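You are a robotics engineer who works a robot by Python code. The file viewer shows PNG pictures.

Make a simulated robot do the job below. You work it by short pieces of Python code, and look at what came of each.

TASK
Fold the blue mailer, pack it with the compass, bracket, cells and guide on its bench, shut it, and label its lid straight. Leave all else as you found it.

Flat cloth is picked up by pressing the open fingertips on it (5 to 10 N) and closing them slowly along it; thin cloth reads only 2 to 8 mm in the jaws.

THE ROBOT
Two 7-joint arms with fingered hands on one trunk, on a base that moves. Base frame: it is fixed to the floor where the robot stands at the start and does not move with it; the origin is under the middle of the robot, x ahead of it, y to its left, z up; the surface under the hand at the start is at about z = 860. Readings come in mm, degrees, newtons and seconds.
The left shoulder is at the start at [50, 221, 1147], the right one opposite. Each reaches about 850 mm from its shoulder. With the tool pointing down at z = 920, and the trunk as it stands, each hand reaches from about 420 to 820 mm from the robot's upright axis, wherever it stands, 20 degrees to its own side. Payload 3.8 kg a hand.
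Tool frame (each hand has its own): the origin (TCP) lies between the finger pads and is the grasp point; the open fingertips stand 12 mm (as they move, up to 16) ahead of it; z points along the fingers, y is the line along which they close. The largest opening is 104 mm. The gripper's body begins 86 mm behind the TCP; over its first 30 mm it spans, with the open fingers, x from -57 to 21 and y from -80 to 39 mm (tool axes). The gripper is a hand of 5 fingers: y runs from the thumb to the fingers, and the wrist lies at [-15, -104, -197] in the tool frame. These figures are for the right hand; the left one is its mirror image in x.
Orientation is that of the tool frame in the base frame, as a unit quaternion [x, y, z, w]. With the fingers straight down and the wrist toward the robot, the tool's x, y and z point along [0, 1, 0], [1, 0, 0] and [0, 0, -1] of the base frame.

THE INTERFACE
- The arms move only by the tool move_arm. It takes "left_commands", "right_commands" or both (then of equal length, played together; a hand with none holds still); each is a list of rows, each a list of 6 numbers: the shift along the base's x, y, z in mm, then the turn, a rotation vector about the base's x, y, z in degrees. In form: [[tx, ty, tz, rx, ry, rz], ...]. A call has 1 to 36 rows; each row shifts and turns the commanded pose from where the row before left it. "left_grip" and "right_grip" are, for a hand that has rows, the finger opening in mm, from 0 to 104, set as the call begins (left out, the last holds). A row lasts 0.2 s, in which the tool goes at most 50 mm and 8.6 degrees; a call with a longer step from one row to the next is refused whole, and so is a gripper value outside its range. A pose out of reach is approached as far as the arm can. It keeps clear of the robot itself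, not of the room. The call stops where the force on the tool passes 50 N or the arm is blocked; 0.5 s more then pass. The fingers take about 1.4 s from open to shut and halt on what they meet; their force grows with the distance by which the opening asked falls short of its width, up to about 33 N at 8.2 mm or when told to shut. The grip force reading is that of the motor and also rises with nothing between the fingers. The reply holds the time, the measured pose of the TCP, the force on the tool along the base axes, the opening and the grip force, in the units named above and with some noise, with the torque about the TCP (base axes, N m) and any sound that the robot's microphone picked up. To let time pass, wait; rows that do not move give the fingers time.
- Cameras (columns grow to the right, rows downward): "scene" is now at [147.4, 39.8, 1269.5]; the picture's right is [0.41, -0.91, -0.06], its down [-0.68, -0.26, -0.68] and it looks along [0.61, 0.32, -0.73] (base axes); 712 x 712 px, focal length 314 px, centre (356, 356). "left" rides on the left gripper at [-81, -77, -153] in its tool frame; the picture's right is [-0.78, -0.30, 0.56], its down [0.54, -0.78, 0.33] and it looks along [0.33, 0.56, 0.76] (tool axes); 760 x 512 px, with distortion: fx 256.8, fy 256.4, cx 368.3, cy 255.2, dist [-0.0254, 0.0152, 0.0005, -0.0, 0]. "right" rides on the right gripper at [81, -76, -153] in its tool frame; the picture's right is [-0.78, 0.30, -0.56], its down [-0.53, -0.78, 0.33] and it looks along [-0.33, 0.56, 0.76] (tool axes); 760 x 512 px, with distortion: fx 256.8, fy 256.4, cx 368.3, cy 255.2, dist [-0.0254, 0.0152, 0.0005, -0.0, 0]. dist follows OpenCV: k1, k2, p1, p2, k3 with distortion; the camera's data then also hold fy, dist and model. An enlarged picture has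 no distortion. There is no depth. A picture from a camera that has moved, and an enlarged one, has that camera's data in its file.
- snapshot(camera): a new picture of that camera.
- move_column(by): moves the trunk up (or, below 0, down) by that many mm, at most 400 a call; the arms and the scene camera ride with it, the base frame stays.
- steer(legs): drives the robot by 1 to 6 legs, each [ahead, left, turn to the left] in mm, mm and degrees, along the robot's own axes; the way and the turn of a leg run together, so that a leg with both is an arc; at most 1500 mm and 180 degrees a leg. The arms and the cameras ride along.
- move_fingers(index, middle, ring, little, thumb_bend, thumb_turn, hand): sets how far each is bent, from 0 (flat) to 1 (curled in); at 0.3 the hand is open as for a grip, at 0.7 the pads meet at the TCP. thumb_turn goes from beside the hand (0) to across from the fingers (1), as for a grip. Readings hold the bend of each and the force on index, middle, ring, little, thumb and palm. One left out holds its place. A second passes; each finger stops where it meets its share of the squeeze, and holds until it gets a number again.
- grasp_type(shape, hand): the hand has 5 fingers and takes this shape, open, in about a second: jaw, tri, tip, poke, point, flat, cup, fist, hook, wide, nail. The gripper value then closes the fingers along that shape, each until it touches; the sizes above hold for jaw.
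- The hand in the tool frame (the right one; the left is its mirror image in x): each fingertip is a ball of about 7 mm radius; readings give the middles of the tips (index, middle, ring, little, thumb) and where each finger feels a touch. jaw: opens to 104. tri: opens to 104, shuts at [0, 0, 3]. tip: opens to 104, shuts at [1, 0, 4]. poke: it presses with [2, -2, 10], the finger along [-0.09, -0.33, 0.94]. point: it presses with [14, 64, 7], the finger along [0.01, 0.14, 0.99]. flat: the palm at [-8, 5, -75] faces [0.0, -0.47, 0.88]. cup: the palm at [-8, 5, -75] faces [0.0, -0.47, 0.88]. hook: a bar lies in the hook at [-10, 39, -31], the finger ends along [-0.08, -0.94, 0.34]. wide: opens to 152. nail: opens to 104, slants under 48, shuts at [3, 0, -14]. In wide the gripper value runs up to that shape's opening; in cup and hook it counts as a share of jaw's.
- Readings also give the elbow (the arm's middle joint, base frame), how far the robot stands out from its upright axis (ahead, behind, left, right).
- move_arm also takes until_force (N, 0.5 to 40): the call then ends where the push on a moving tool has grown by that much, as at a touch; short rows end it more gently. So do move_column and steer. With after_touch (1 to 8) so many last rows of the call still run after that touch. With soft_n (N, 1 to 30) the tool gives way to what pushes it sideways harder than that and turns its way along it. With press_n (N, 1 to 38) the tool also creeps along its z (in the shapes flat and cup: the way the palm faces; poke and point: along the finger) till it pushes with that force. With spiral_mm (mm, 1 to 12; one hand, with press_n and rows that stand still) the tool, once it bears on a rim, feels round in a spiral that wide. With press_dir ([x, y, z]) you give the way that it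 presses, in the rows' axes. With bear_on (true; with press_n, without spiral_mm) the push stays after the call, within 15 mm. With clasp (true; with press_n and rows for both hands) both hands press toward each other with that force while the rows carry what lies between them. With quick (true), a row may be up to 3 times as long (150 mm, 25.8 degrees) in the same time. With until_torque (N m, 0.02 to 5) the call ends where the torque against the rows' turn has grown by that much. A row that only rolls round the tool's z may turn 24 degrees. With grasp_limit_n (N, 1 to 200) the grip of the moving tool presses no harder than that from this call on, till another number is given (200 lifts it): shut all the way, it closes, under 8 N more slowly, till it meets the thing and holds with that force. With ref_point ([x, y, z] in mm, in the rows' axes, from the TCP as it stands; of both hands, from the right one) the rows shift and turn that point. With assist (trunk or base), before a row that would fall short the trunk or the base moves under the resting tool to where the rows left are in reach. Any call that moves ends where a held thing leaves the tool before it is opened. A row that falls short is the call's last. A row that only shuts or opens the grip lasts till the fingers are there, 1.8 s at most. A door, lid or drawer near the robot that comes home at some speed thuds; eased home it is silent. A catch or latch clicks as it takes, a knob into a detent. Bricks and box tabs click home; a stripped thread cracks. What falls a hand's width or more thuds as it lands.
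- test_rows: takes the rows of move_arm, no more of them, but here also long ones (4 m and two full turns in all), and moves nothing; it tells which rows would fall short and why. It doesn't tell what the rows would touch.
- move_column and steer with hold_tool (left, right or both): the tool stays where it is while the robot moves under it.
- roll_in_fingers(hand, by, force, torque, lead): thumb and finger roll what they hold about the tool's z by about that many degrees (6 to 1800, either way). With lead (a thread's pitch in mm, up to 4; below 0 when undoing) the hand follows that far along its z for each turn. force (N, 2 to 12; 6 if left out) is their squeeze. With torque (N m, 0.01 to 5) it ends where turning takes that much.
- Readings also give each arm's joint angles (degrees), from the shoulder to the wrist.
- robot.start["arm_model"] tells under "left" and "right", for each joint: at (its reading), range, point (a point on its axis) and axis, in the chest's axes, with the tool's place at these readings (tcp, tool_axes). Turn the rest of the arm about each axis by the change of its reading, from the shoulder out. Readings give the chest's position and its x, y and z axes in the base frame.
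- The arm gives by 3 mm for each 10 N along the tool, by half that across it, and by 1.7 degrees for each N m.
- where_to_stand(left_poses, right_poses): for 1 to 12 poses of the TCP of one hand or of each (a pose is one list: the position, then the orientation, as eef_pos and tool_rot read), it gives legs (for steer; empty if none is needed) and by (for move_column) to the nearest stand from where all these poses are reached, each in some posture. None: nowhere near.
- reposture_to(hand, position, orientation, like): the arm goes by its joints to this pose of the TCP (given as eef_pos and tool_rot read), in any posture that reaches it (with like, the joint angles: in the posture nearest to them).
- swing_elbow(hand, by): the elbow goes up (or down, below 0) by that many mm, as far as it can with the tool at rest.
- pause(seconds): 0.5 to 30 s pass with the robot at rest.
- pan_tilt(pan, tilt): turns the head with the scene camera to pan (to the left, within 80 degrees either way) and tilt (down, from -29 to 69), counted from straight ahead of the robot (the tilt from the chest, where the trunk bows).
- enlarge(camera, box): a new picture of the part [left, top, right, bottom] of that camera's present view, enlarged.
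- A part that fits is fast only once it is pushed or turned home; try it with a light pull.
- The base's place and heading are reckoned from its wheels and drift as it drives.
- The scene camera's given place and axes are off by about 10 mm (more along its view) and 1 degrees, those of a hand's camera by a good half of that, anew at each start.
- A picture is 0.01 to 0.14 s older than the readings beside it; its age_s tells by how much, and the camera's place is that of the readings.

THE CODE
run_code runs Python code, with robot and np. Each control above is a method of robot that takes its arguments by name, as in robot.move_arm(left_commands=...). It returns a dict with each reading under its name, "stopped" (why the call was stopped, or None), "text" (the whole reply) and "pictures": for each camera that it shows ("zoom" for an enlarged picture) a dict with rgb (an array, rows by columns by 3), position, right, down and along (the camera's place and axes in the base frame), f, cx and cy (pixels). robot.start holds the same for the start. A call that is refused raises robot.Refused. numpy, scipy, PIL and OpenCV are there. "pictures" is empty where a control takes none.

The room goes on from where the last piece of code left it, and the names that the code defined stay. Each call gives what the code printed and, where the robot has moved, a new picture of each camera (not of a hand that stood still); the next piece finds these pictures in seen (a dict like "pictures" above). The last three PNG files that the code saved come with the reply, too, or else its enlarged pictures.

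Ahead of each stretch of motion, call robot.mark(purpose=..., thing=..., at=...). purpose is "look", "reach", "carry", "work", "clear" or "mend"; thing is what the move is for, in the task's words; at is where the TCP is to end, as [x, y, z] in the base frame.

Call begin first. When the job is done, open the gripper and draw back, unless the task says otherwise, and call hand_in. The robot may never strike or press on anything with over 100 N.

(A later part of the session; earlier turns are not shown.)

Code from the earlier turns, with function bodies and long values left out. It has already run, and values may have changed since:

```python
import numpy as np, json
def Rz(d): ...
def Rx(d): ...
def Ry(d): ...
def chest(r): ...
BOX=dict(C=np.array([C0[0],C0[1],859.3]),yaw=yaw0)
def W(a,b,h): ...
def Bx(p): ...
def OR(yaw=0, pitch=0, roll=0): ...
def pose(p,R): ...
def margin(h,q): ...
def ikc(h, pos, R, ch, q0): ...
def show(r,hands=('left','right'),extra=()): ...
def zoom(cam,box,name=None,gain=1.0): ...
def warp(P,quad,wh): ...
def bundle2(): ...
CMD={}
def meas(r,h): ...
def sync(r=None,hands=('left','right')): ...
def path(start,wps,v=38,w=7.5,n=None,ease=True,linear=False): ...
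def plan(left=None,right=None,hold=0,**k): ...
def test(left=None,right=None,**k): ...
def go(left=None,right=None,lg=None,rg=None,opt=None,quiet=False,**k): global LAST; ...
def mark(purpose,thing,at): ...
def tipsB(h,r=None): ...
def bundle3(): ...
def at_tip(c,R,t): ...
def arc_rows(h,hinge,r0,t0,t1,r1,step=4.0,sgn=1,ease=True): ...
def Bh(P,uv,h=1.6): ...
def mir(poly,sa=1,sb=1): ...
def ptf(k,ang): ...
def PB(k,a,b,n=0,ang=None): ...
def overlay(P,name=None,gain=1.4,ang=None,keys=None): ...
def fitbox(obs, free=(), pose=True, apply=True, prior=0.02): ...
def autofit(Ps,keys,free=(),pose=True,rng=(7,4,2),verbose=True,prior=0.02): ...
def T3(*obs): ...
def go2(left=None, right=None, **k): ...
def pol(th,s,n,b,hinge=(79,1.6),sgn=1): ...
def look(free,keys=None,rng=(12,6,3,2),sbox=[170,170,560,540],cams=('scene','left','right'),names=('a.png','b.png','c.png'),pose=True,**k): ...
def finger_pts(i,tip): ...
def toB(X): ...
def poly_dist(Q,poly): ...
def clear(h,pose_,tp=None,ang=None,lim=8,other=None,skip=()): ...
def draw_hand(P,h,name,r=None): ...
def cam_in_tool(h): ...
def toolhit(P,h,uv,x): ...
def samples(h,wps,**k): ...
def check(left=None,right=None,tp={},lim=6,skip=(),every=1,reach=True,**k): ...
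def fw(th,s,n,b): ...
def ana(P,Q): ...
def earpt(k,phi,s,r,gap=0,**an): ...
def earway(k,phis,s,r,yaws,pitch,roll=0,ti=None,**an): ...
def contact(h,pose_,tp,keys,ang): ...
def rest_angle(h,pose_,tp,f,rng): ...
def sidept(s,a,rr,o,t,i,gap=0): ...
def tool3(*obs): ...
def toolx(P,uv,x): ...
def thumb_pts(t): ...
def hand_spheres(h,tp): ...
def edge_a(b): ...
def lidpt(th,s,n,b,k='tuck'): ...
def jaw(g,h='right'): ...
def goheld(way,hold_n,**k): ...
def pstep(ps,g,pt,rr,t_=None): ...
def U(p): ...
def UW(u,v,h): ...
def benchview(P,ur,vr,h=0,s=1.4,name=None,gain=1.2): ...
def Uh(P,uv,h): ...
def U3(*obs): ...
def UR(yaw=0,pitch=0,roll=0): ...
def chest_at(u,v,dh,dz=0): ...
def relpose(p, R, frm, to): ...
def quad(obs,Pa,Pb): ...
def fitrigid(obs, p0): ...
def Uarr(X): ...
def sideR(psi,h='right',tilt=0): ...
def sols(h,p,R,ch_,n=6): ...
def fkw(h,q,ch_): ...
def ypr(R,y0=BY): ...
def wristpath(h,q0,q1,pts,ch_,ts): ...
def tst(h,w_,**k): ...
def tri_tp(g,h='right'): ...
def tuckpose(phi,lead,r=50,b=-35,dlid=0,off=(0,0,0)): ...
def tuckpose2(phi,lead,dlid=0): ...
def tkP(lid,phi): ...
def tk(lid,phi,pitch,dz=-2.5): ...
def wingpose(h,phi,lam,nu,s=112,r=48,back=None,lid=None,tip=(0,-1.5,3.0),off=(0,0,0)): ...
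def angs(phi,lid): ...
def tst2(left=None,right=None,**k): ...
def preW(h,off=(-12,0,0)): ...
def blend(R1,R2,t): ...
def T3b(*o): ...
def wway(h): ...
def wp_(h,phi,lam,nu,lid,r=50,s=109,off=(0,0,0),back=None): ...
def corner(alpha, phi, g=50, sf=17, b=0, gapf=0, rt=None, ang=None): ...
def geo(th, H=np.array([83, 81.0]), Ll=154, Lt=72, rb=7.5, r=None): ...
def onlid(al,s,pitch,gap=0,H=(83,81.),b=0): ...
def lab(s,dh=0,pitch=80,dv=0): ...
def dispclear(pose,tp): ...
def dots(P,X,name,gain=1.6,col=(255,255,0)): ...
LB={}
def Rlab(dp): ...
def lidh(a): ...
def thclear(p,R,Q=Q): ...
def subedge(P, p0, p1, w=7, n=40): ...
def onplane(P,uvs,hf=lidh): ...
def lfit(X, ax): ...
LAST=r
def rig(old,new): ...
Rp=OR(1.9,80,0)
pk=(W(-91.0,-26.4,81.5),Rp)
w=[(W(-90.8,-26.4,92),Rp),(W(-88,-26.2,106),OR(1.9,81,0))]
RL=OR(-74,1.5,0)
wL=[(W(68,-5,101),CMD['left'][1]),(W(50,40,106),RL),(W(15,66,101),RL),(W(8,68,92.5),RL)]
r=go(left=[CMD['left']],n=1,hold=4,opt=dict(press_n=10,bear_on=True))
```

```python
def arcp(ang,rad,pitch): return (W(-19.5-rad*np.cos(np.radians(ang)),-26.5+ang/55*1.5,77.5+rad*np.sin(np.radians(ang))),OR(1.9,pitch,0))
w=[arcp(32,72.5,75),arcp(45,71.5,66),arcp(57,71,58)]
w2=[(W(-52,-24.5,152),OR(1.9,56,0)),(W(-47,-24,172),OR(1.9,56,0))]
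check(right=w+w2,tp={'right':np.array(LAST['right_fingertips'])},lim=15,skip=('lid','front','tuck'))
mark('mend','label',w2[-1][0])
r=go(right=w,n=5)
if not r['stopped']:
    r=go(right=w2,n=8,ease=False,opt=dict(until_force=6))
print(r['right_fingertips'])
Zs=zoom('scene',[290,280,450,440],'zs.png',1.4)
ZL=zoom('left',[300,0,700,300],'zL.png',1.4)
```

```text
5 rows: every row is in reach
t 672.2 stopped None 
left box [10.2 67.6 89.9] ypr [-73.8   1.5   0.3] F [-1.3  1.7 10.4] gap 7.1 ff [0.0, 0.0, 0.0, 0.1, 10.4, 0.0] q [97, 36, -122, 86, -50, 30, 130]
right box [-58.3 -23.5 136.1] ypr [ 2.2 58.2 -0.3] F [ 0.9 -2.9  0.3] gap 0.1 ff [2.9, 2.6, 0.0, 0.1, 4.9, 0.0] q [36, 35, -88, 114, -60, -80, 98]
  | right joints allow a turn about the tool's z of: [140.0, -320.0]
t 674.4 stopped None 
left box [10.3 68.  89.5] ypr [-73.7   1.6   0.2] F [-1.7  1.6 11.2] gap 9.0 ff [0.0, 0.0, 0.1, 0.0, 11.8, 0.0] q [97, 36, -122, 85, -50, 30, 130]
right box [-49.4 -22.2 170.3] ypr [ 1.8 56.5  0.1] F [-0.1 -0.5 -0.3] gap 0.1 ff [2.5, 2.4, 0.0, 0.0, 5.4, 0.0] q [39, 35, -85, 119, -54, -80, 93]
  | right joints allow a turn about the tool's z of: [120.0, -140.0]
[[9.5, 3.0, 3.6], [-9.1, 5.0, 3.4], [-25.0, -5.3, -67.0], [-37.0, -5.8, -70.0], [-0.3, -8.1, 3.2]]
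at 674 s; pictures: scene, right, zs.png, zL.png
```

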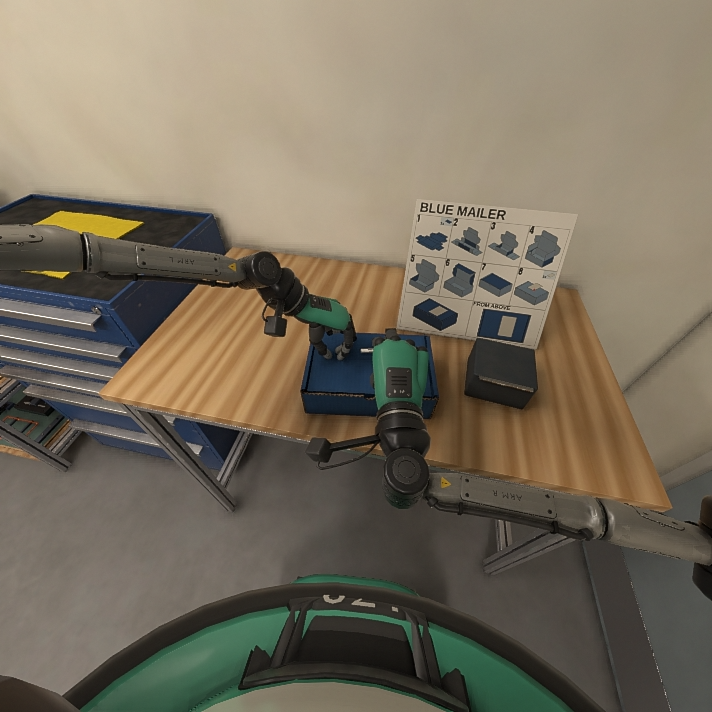

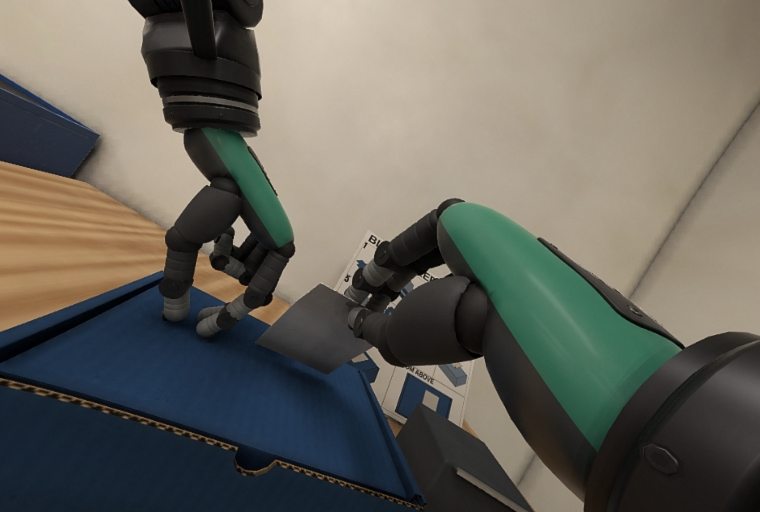

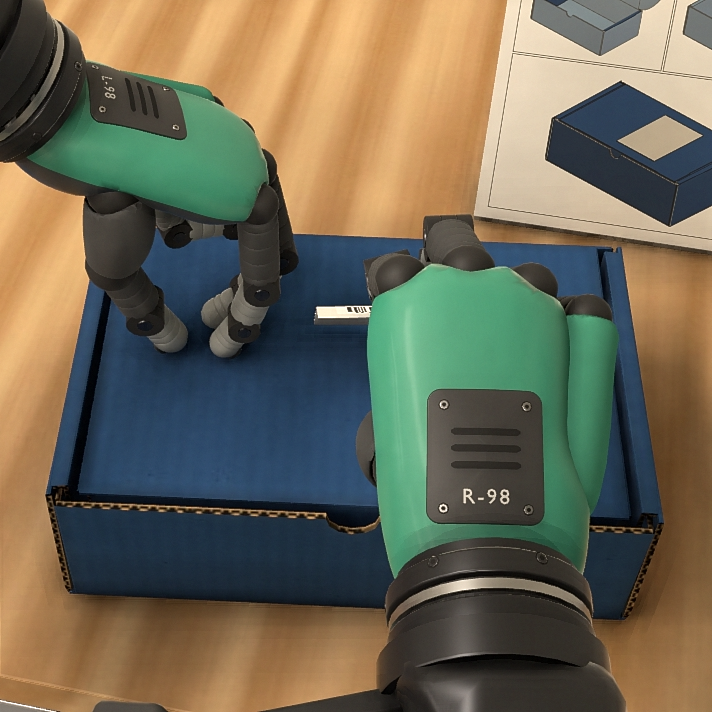

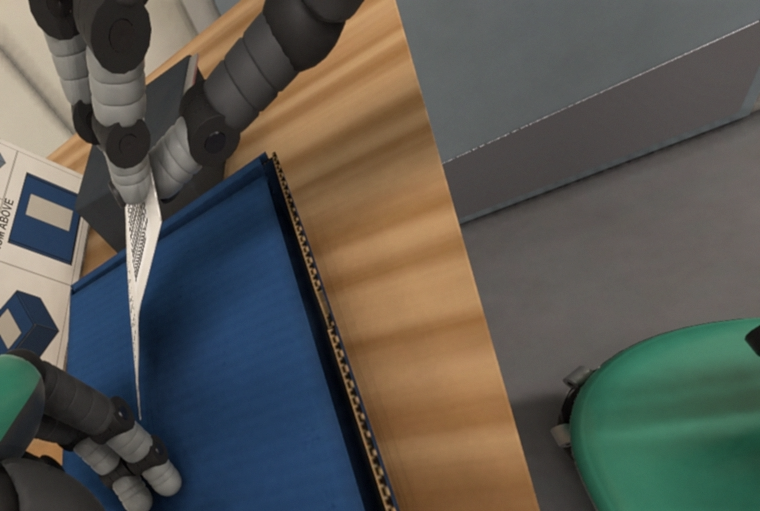

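```python
new=np.array([Bh(Zs,uv,h)[:2] for uv,h in [((601,249),81),((80,492),78),((629,519),78)]]); print(new)
print('hinge',lfit(onplane(Zs,np.vstack([subedge(Zs,(305,234.5),(415,239.5)),subedge(Zs,(500,244),(595,248))])),1))
print('crease',lfit(onplane(Zs,subedge(Zs,(90,493),(370,506))),1))
print('lid left',lfit(onplane(Zs,subedge(Zs,(101,350),(81,485),w=4)),0),'lid right',lfit(onplane(Zs,subedge(Zs,(600,255),(605,292),w=4)),0))
nmL,QL,radL=hand_spheres('left',LAST['left_fingertips']); pL,RLm=meas(LAST,'left'); XL=toB(pL+QL@RLm.T)
i=np.argsort(XL[:,1]-radL)[:6]; print([(nmL[k],np.round(XL[k]).tolist(),radL[k]) for k in i])
ZR=zoom('right',[230,265,400,390],'zr.png',1.8)
```

```text
[[  83.9 -118.4]
 [ -73.9  109.8]
 [ -71.6 -117.2]]
hinge (array([ 86.1, -45. ]), np.float64(0.8))
crease (array([-71.8,  48.7]), np.float64(0.8))
lid left (array([-32.1, 112.2]), np.float64(0.72)) lid right (array([  68.8, -117.1]), np.float64(0.63))
[('mid1', [32.0, 29.0, 111.0], np.float64(8.5)), ('idx1', [14.0, 30.0, 115.0], np.float64(8.5)), ('mid0', [31.0, 32.0, 121.0], np.float64(9.5)), ('idx0', [13.0, 33.0, 124.0], np.float64(9.5)), ('idx1', [13.0, 34.0, 108.0], np.float64(8.5)), ('mid1', [30.0, 34.0, 104.0], np.float64(8.5))]
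at 674 s; pictures: zr.png
```

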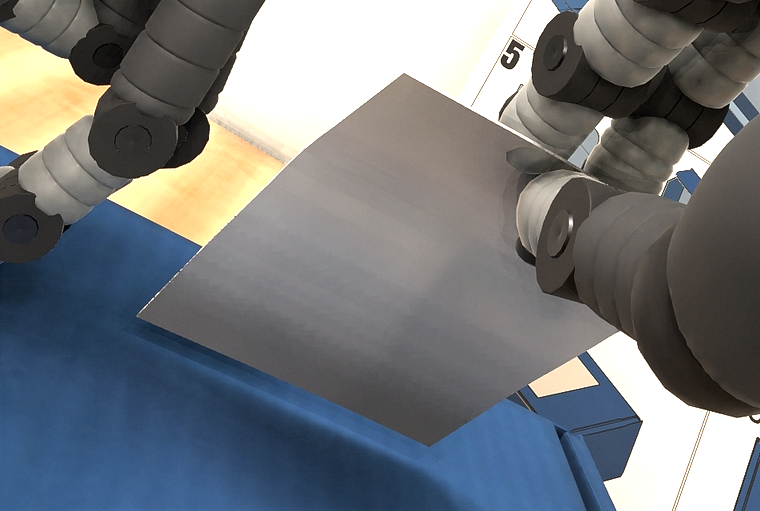

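```python
BOX['C']=W(1.3,-1.1,0); BOX['yaw']+=0.7; RB=Rz(BOX['yaw']); sync(LAST,('left',))
wR=[(W(-48,-22,165),OR(0.6,68,0)),(W(-44,-21,150),OR(0,79,0)),(W(-41,-20.5,140),OR(0,82,0))]
RL=OR(-75,1.5,0)
wL=[(W(14,73,106),CMD['left'][1]),(W(38,70,126),RL),(W(56,58,132),RL)]
check(left=wL,right=wR,tp={'right':np.array(LAST['right_fingertips']),'left':np.array(LAST['left_fingertips'])},lim=15,skip=('lid','front','tuck','wL'),n=7)
mark('mend','label',wR[-1][0])
r=go2(left=wL,right=wR,n=7,hold=2)
ZR=zoom('right',[200,270,400,410],'zr.png',1.8)
Zs=zoom('scene',[350,320,425,395],'zs.png',1.1)
ZL=zoom('left',[350,100,560,300],'zL.png',1.3)
```

```text
7 rows: every row is in reach
t 676.9 stopped None 
left box [ 57.2  58.5 125.5] ypr [-75.    1.5  -0.3] F [-0.6  0.4  0.3] gap 7.0 ff [0.0, 0.0, 0.1, 0.0, 0.1, 0.0] q [96, 30, -117, 72, -45, 40, 126]
right box [-41.3 -19.1 139.5] ypr [ 0.5 81.9 -0.3] F [-0.3 -0.1 -0.3] gap 0.1 ff [2.4, 2.4, 0.0, 0.0, 5.4, 0.1] q [37, 27, -93, 93, -85, -88, 115]
  | left joints allow a turn about the tool's z of: [50.0, -30.0]
  | right joints allow a turn about the tool's z of: [100.0, -280.0]
at 677 s; pictures: scene, right, left, zr.png, zs.png, zL.png
```

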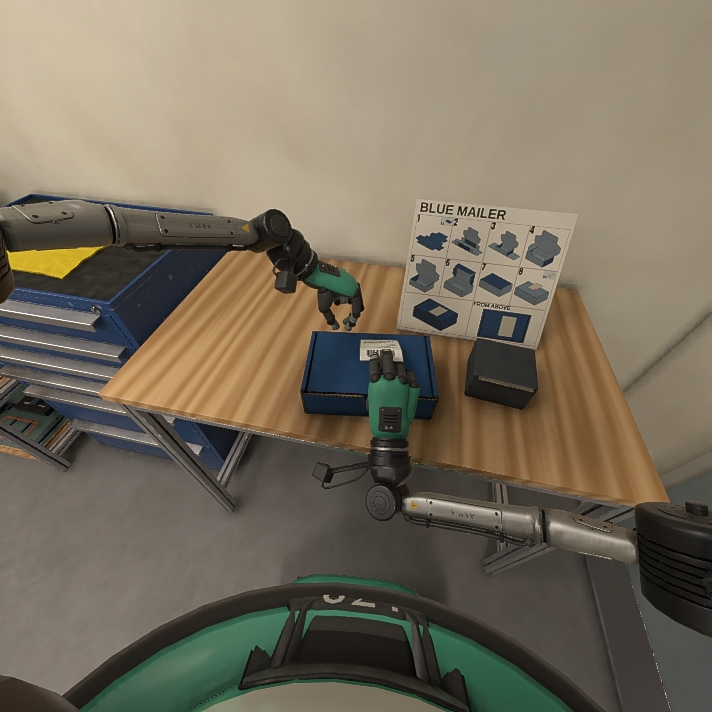

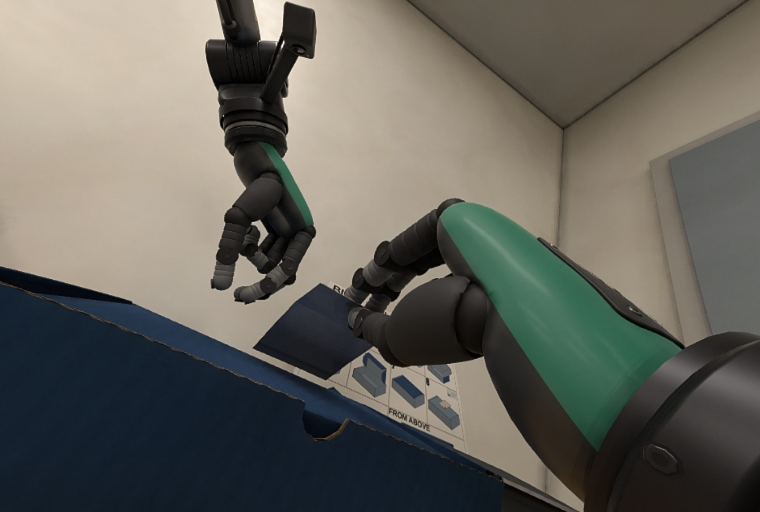

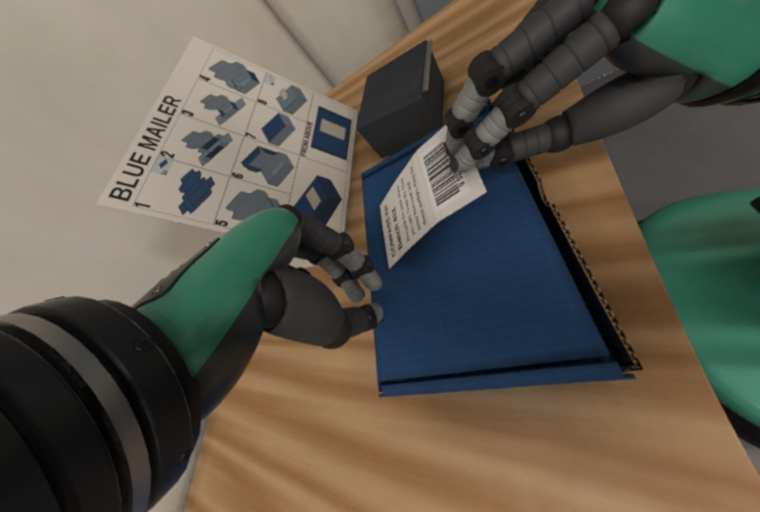

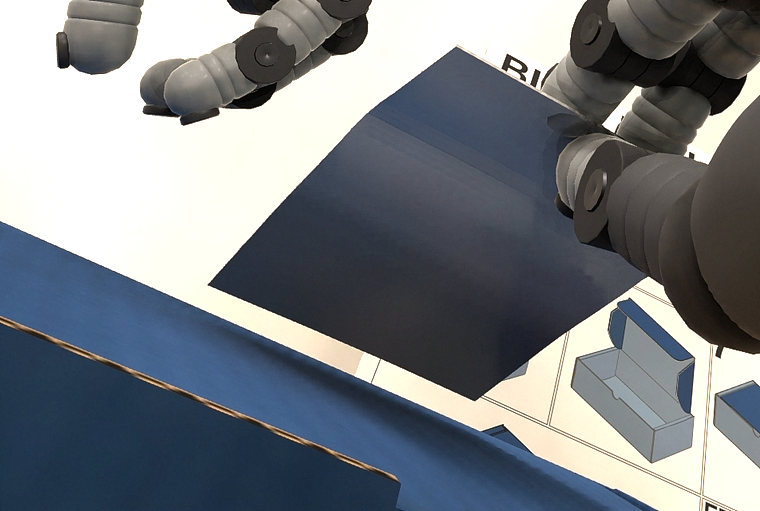

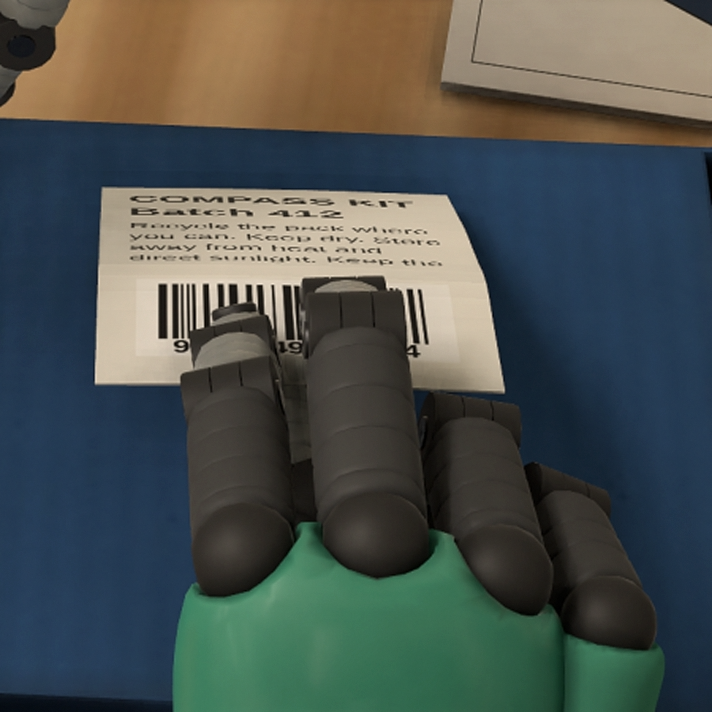

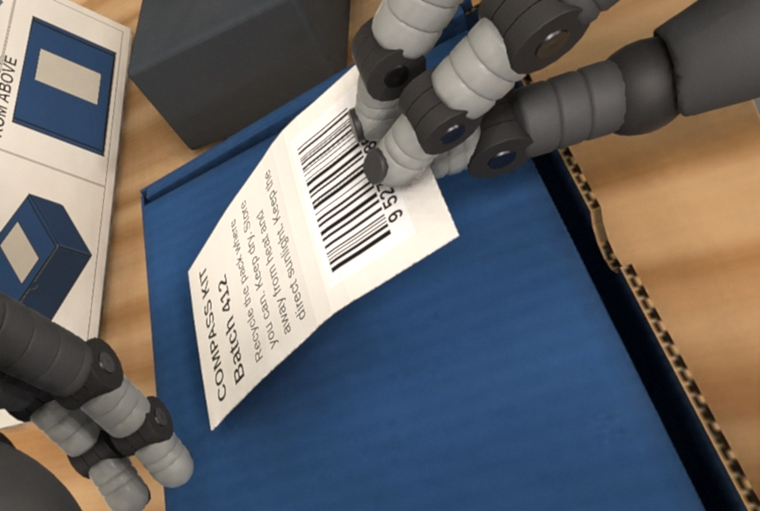

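```python
sync(LAST,('left',))
obs={'FL':[(ZR,(208,286)),(Zs,(102.5,186.5)),(ZL,(212,431))],
     'FR':[(ZR,(475,401)),(Zs,(446,194.5)),(ZL,(188,271))],
     'NL':[(ZR,(457,45)),(Zs,(94.5,385)),(ZL,(459,236))],
     'KL':[(ZR,(369,113)),(Zs,(97.5,271)),(ZL,(329,316))],
     'KR':[(Zs,(486,278)),(ZL,(281,131))]}
for k,o in obs.items():
    print(k,T3b(*o), T3b(*o[-2:])[0], T3b(*o[:2])[0]); LB[k]=T3b(*o[-2:])[0]
t1=LB['FR']-LB['FL']; t2=LB['KR']-LB['KL']; l=LB['FL']-LB['NL']
print(t1,t2,l); t=(t1+t2)/2; print('yaw',np.degrees(np.arctan2(t[0],-t[1])),'roll (right high +)',np.degrees(np.arctan2(t[2],-t[1])))
Zs2=zoom('scene',[290,300,450,460],'zs2.png',1.4)
print('hinge',lfit(onplane(Zs2,np.vstack([subedge(Zs2,(130,140),(460,152)),subedge(Zs2,(500,155),(590,158))])),1))
print('crease',lfit(onplane(Zs2,subedge(Zs2,(90,403.5),(330,414.5))),1))
print(Bx(CMD['right'][0]),Bx(LAST['right_eef_pos']))
```

```text
FL (array([58.4, 19.3, 85.5]), array([2.1, 0.6, 2.1])) [60.8 19.4 81.9] [56.2 18.5 86.7]
FR (array([ 59.7, -56.9,  86.6]), array([1.8, 0.8, 1.7])) [ 61.5 -57.1  84.2] [ 57.1 -56.8  87.8]
NL (array([-43.3,  17.6, 135.8]), array([1.9, 0.7, 1.7])) [-42.2  17.9 133.8] [-45.1  17.2 136.7]
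KL (array([ -5.2,  18.3, 126.2]), array([2.3, 0.8, 2. ])) [ -3.7  18.7 123.7] [ -7.4  17.7 127.2]
KR (array([ -2.8, -57.9, 125.8]), array([0.2, 0.2])) [ -2.8 -57.9 125.8] [ -2.8 -57.9 125.8]
[  0.7 -76.5   2.3] [  0.9 -76.6   2.1] [103.    1.5 -51.9]
yaw 0.598758393331163 roll (right high +) 1.6461923991802871
hinge (array([ 84.2, -32.3]), np.float64(0.12))
crease (array([-72.4,  57.7]), np.float64(0.11))
[-41.  -20.5 140. ] [-41.33 -19.12 139.5 ]
at 677 s; pictures: zs2.png
```

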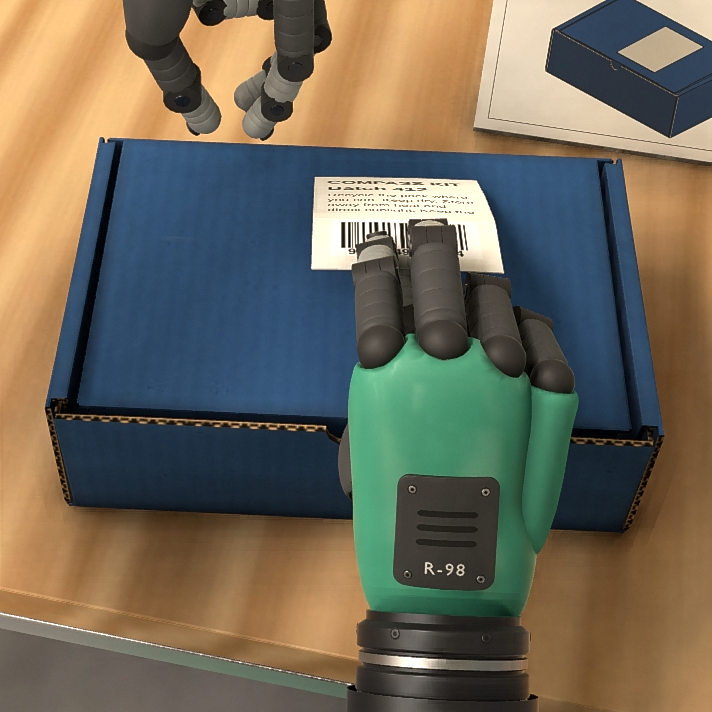

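```python
Rlab0=RB@Rz(-0.9)@Rx(1.2)@RB.T@CMD['right'][1]
off=np.array([0.3,-0.8,0.0])
wR=[(W(*(np.array([a,-19.5,h])+off)),Rlab(dp)) for a,h,dp in [(-40.8,133.5,0),(-44.2,128,5),(-45.8,122.5,10),(-46,118,14),(-45.3,114,18)]]
wL=[(W(53,25,131),RL),(W(47,-18,122),RL),(W(46,-29,102),RL)]
check(left=wL,right=wR,tp={'right':np.array(LAST['right_fingertips']),'left':np.array(LAST['left_fingertips'])},lim=12,n=10,skip=('lid','front','tuck'))
mark('mend','label',wR[-1][0])
r=go(left=wL,right=wR,n=10,hold=1)
Zs=zoom('scene',[345,312,430,397],'zs.png',1.1)
ZL=zoom('left',[330,130,600,380],'zL.png',1.3)
ZR=zoom('right',[200,220,420,400],'zr.png',1.8)
```

```text
10 rows: every row is in reach
t 679.4 stopped None 
left box [ 43.2 -28.9 103.1] ypr [-75.    1.6   0.1] F [ 0.4 -0.7  0. ] gap 7.0 ff [0.0, 0.0, 0.0, 0.0, 0.1, 0.0] q [95, 19, -119, 69, -47, 33, 134]
right box [-46.1 -19.4 114.3] ypr [-3.  64.2  2.1] F [-0.   0.2  0.3] gap 0.1 ff [2.4, 2.3, 0.0, 0.0, 5.4, 0.0] q [35, 29, -90, 103, -69, -82, 106]
  | left joints allow a turn about the tool's z of: [40.0, -20.0]
  | right joints allow a turn about the tool's z of: [120.0, -310.0]
at 679 s; pictures: scene, right, left, zs.png, zL.png, zr.png
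```

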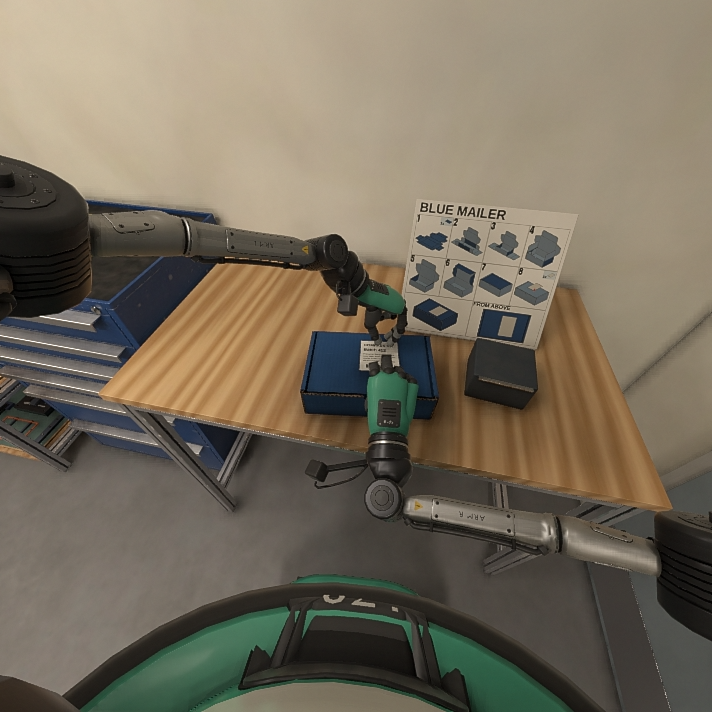

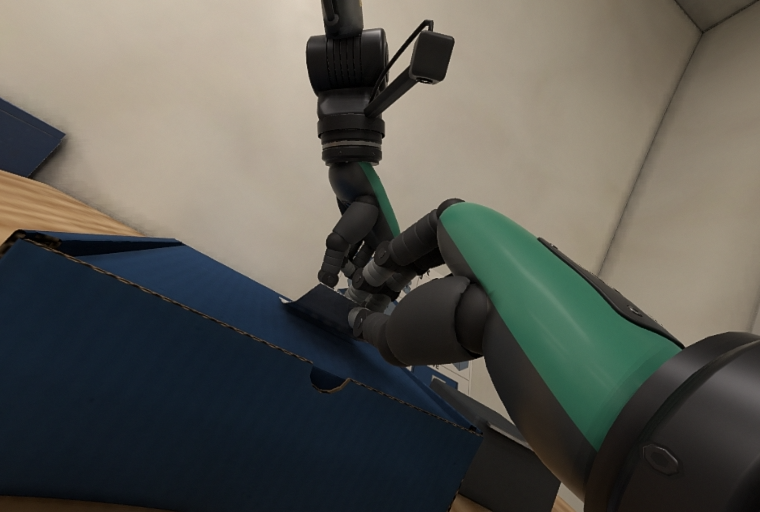

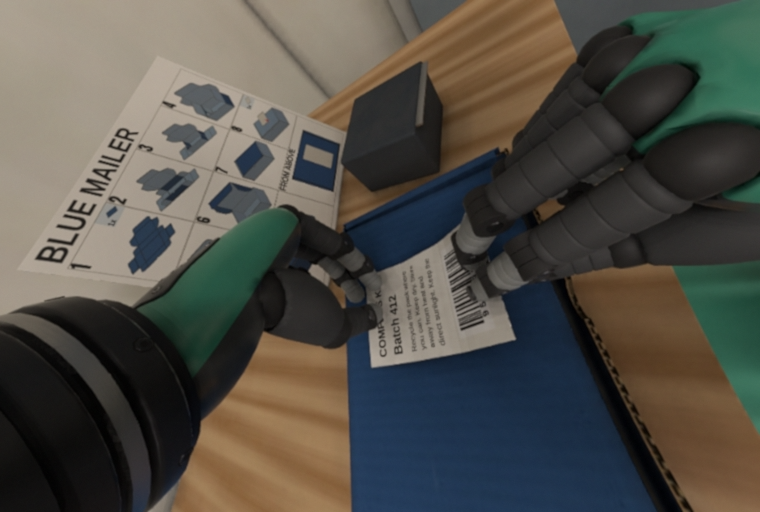

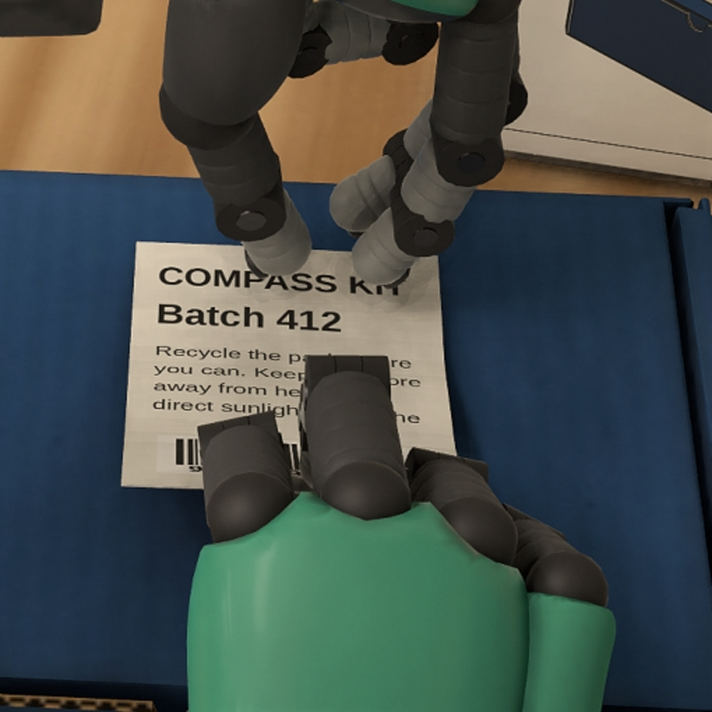

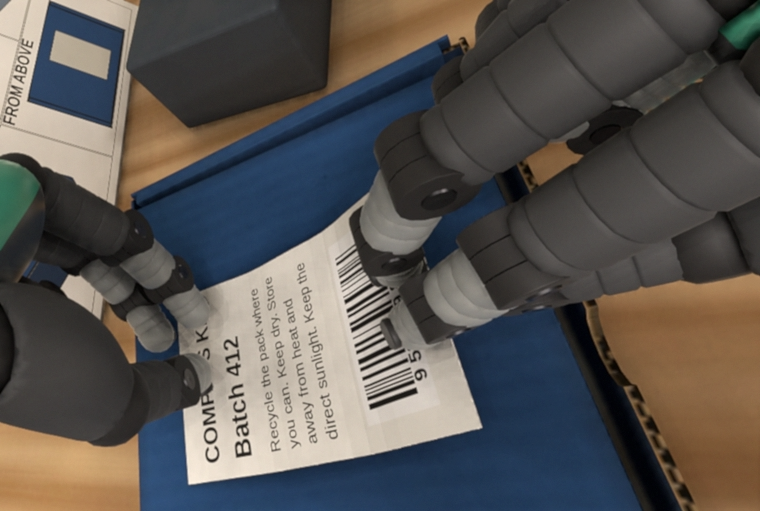

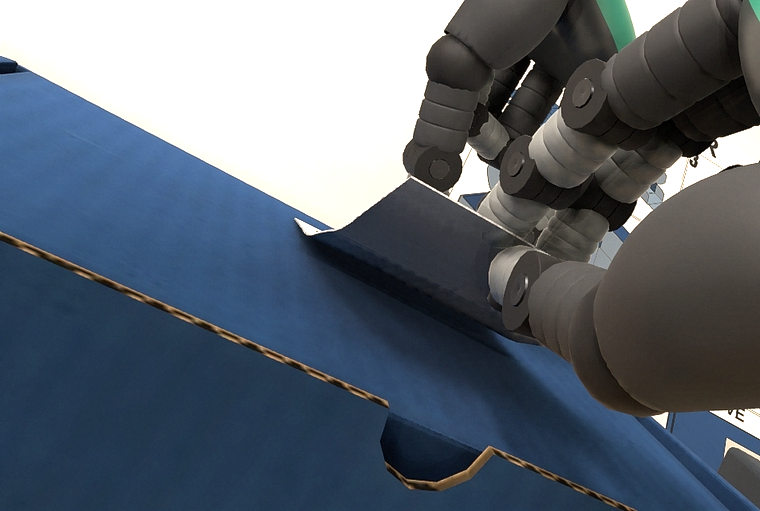

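```python
print('hinge',lfit(onplane(Zs,np.vstack([subedge(Zs,(5,170.5),(190,178)),subedge(Zs,(480,189.5),(660,197))])),1))
print('far',lfit(onplane(Zs,np.vstack([subedge(Zs,(140,241.5),(232,245.5),n=40),subedge(Zs,(316,249.5),(348,251),n=20)])),1))
print('left',lfit(onplane(Zs,subedge(Zs,(135.5,246),(131,325))),0),'right',lfit(onplane(Zs,subedge(Zs,(439,262),(443,335))),0))
print('L cam left edge',lfit(onplane(ZL,subedge(ZL,(194,484),(270,472))),0),'hinge',lfit(onplane(ZL,subedge(ZL,(138,440),(139,508))),1))
print('FL',T3b((Zs,(136,241.5)),(ZL,(188,485))),onplane(Zs,[(136,241.5)]),'NL',T3b((Zs,(121,486)),(ZL,(482,428))))
```

```text
hinge (array([ 84.3, -30.9]), np.float64(0.09))
far (array([60.7, -6.7]), np.float64(-0.37))
left (array([45.8, 18.2]), np.float64(-0.31)) right (array([ 46. , -58.2]), np.float64(0.67))
L cam left edge (array([43.6, 17.4]), np.float64(0.56)) hinge (array([86.6, 10.8]), np.float64(0.21))
FL (array([65.8, 17.7, 74.3]), array([0.7, 0.7])) [[60.78 18.28 78.92]] NL (array([-45.8,  17.7, 111.7]), array([0.6, 0.6]))
at 679 s; pictures: none, as the robot has not moved
```

```python
cL=Bx(CMD['left'][0])
mark('work','label',W(cL[0],cL[1],90))
r=go(left=[(W(cL[0],cL[1],93),RL)],n=3,quiet=True); print(r['stopped'],r['left_ft_force'],Bx(r['left_eef_pos']))
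r=go(left=[CMD['left']],n=1,hold=5,opt=dict(press_n=15,bear_on=True))
print(tipsB('left')[[0,1,4]],r['left_touch'])
mark('clear','label',CMD['right'][0])
t0=r['clock']
r=go(right=[CMD['right']],n=1,rg=16)
print('dt',r['clock']-t0,r['right_fingertips'],r['right_touch'],r['right_grasp_force'])
Zs=zoom('scene',[345,312,430,397],'zs.png',1.1)
ZL=zoom('left',[330,130,600,380],'zL.png',1.3)
ZR=zoom('right',[250,220,440,380],'zr.png',1.8)
```

```text
None [-0.4, 0.0, 1.0] [ 45.69 -30.02  92.6 ]
t 681.8 stopped None 
left box [ 45.2 -28.2  90.3] ypr [-74.9   1.4   0.2] F [-2.1  2.5 14.6] gap 9.3 ff [0.0, 0.0, 0.0, 0.0, 14.0, 0.0] q [93, 18, -119, 67, -47, 33, 133]
right box [-46.1 -19.2 114.4] ypr [-2.8 64.4  1.8] F [ 1.9 -0.5 -1. ] gap 0.1 ff [2.0, 2.4, 0.0, 0.0, 4.3, 0.0] q [35, 29, -90, 103, -69, -82, 106]
  | left joints allow a turn about the tool's z of: [40.0, -20.0]
[[ 39.4  -40.78  86.83]
 [ 55.95 -36.44  85.69]
 [ 41.37 -17.03  87.21]] [None, None, None, None, [-3.9, -15.3, 12.4]]
t 684.2 stopped None 
left box [ 45.1 -28.5  90.3] ypr [-75.    1.4   0.2] F [-2.   2.8 14.4] gap 9.0 ff [0.0, 0.7, 0.0, 0.0, 13.7, 0.2] q [93, 18, -119, 67, -47, 33, 132]
right box [-46.6 -19.3 114.4] ypr [-2.8 64.4  1.8] F [-0.3 -0.3  0.1] gap 17.2 ff [0.0, 0.0, 0.0, 0.0, 0.5, 0.0] q [35, 29, -90, 103, -69, -82, 106]
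  | right joints allow a turn about the tool's z of: [120.0, -310.0]
dt 2.400000000000091 [[9.5, 15.3, 3.5], [-10.1, 14.9, 3.8], [-25.1, -7.0, -55.2], [-35.9, -8.3, -61.7], [-0.1, -16.9, 2.9]] [None, None, None, None, [-0.1, -8.7, 4.1]] 0.0
at 684 s; pictures: scene, right, left, zs.png, zL.png, zr.png
```

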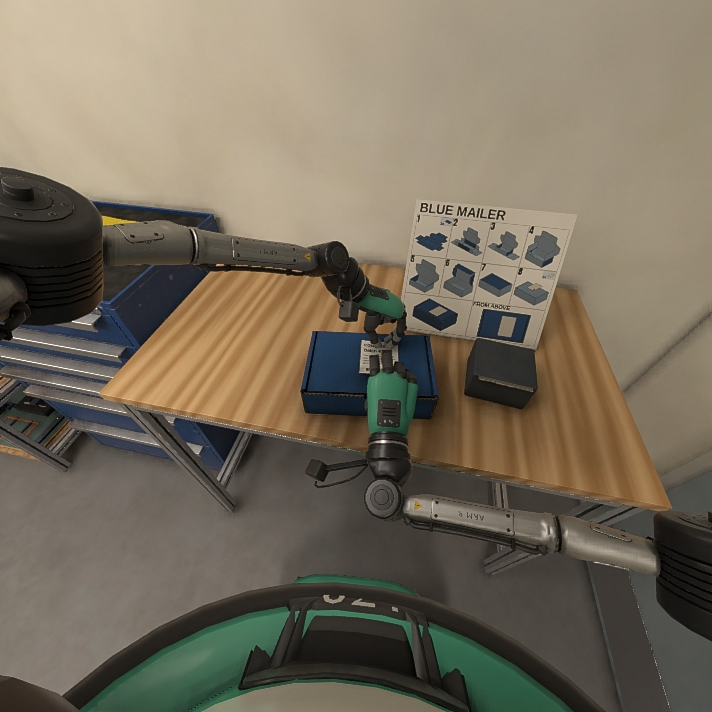

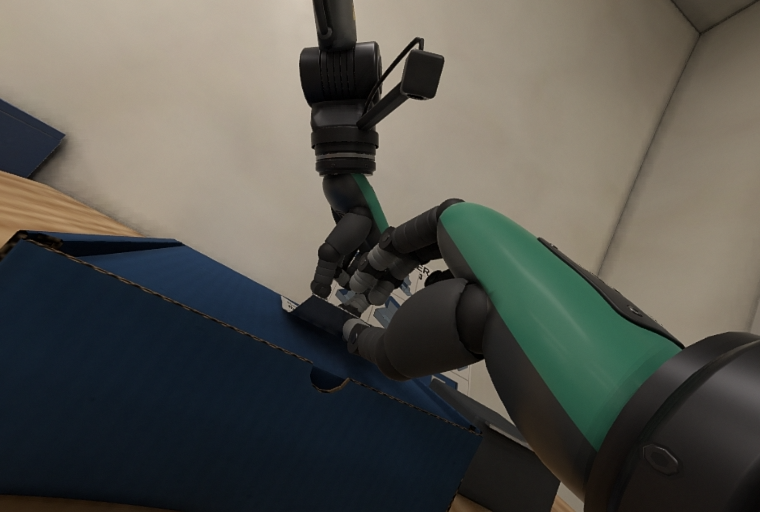

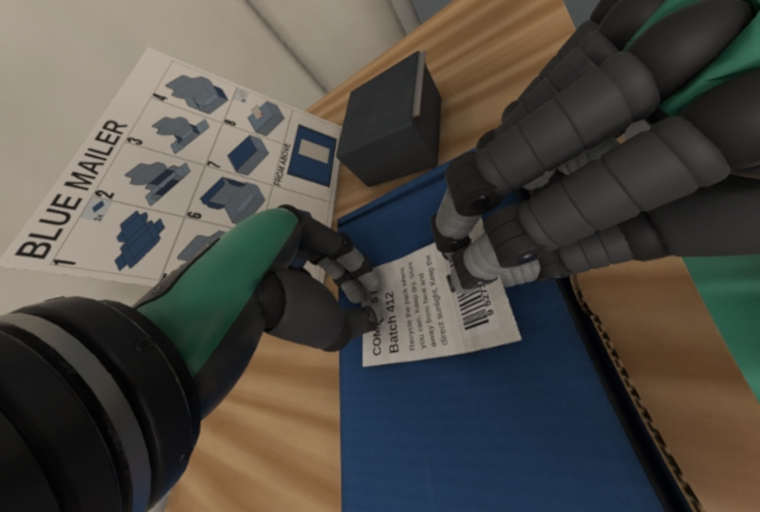

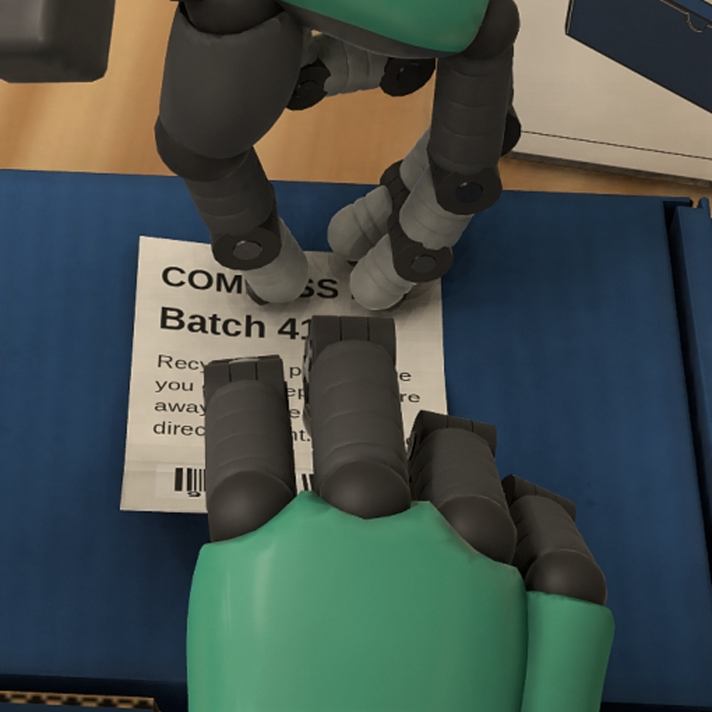

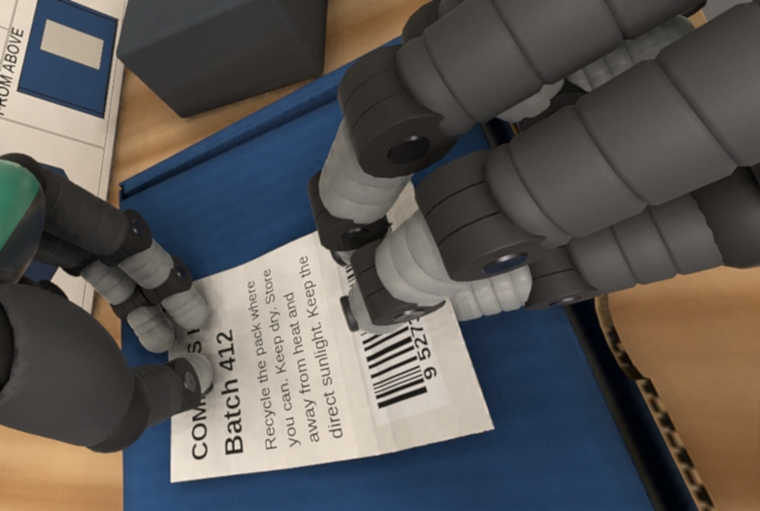

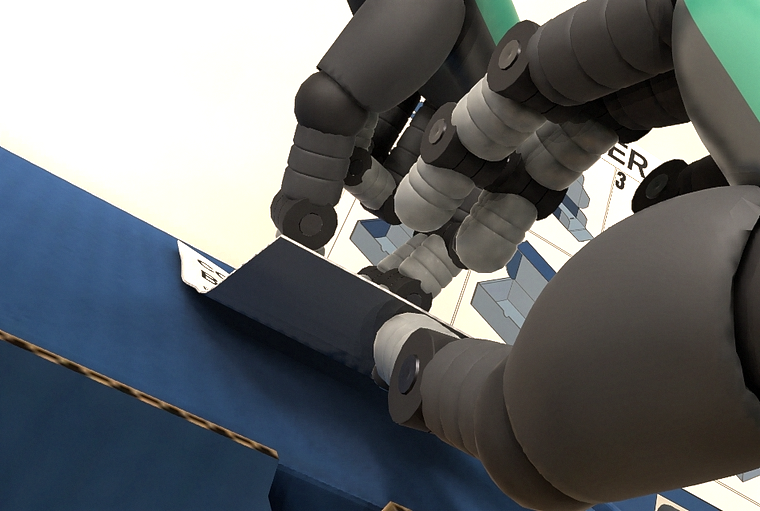

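```python
cR=Bx(CMD['right'][0]); Rc=CMD['right'][1]
w=[(W(*(cR+[-10,0,1])),Rc),(W(*(cR+[-26,0,2])),Rc)]
print([thclear(p,R,hand_spheres('right',LAST['right_fingertips'])[1])[0] for p,R in samples('right',w,n=5)])
mark('clear','label',w[-1][0])
r=go(right=w,n=5,opt=dict(until_force=3))
print(r['right_touch'])
Zs=zoom('scene',[345,312,430,397],'zs.png',1.1)
ZL=zoom('left',[330,130,600,380],'zL.png',1.3)
ZR=zoom('right',[220,220,440,380],'zr.png',1.8)
```

```text
[(np.float64(3.3), 'thM', 'wall'), (np.float64(2.2), 'thD', 'wall'), (np.float64(2.5), 'thD', 'wall'), (np.float64(5.0), 'thD', 'wall'), (np.float64(6.9), 'thD', 'wall')]
t 685.3 stopped stopped in row 3 (right hand): the force on the tool changed by as much as was asked; the commanded pose now lies on the row's line, as far along as the tool got 
left box [ 44.7 -28.7  90.6] ypr [-75.    1.4   0.2] F [-3.1  1.1 15.2] gap 8.1 ff [0.0, 0.0, 0.1, 0.1, 15.4, 0.1] q [93, 18, -119, 67, -47, 33, 133]
right box [-48.9 -18.9 114.6] ypr [-2.9 64.4  2. ] F [-0.8 -0.2 -0.4] gap 18.4 ff [0.0, 0.0, 0.0, 0.0, 0.4, 0.1] q [35, 30, -89, 103, -69, -82, 106]
  | right joints allow a turn about the tool's z of: [120.0, -310.0]
  | stopped in row 3 (right hand): the force on the tool changed by as much as was asked; the commanded pose now lies on the row's line, as far along as the tool got
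[None, None, None, None, [1.4, -10.3, 2.0]]
at 686 s; pictures: scene, zs.png, zL.png, zr.png
```

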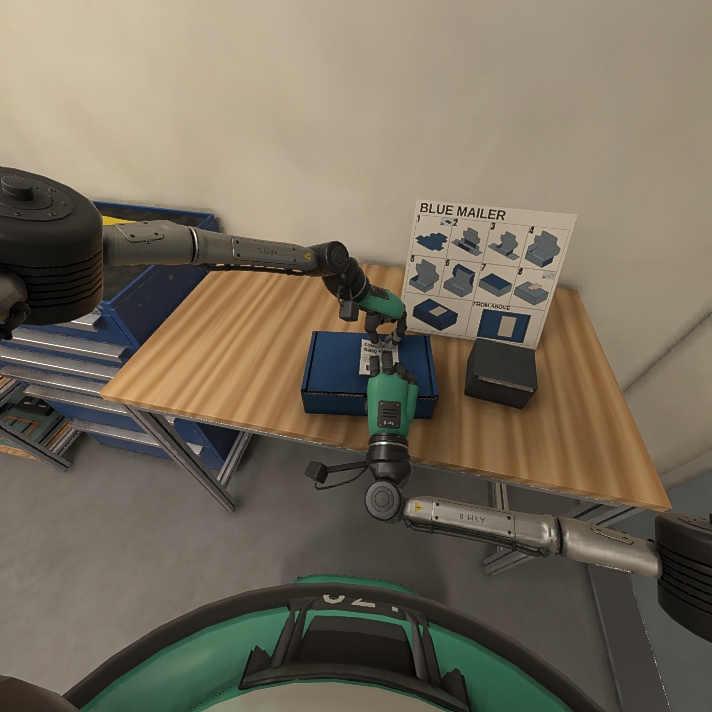

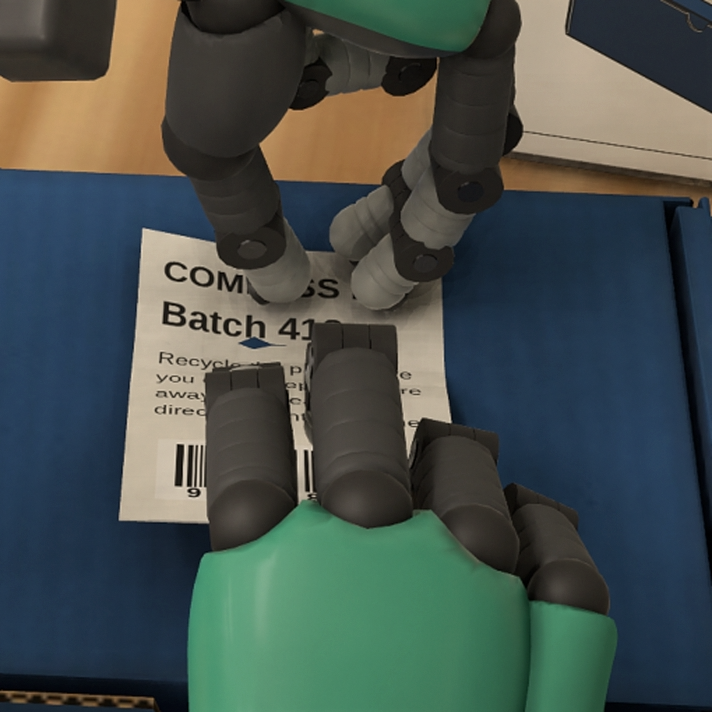

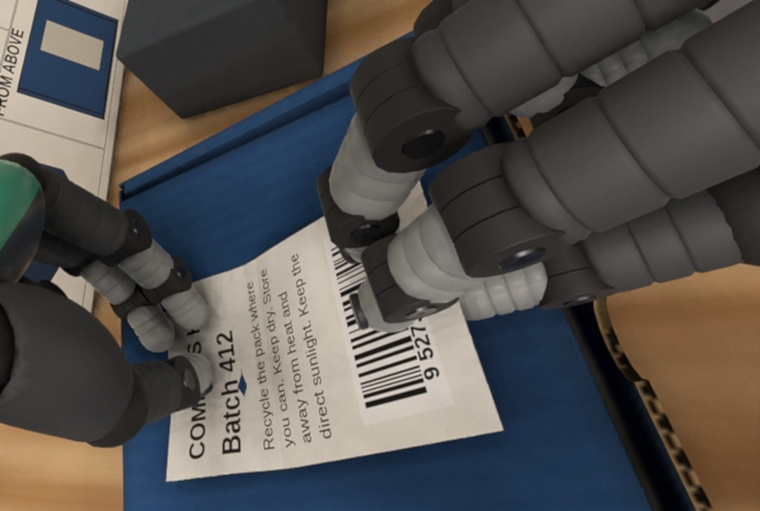

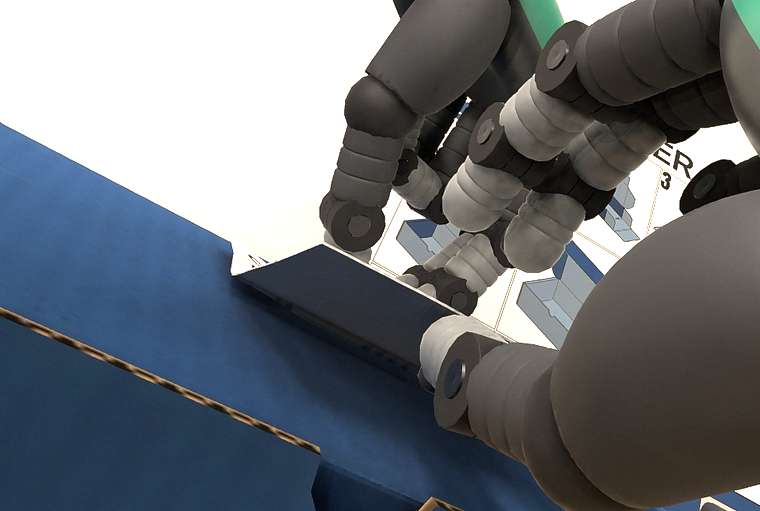

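```python
pR,RR=meas(LAST,'right'); tpR=np.array(LAST['right_fingertips']); thc=Bx(pR+RR@tpR[4]); print('thumb',thc,tipsB('right')[:2])
def rollp(dp,da,dh=0):
    R=RB@Ry(dp)@RB.T@RR; return (W(*(thc+[da,0,dh]))-R@tpR[4],R)
w=[rollp(12,-2.5,-0.3),rollp(24,-5.5,-0.6),rollp(36,-10,-1),rollp(42,-18,-1)]
Q2=hand_spheres('right',tpR)[1]
for p,R in w: print(np.round(Bx(p),1),'fing',np.round(Bx(p+R@tpR[0]),1),thclear(p,R,Q2))
check(right=w,tp={'right':tpR},lim=25,n=9,skip=('lid','front','tuck'))
```

```text
thumb [-53.62 -18.7   98.1 ] [[-39.01  -9.81 127.03]
 [-39.29 -29.4  126.25]]
[-48.1 -18.9 113. ] fing [-35.8  -9.8 123.1] [(np.float64(5.7), 'thD', 'wall'), (np.float64(8.6), 'thM', 'wall')]
[-48.1 -18.9 110.7] fing [-34.   -9.8 118. ] [(np.float64(8.6), 'thD', 'wall'), (np.float64(11.6), 'thD', 'wall')]
[-50.1 -18.9 107.7] fing [-34.8  -9.8 111.9] [(np.float64(11.2), 'thD', 'wall'), (np.float64(12.1), 'thD', 'wall')]
[-57.1 -18.9 106.2] fing [-41.4  -9.8 108.8] [(np.float64(10.6), 'thT', 'wall'), (np.float64(11.1), 'thD', 'wall')]
9 rows: every row is in reach
at 686 s; pictures: scene
```

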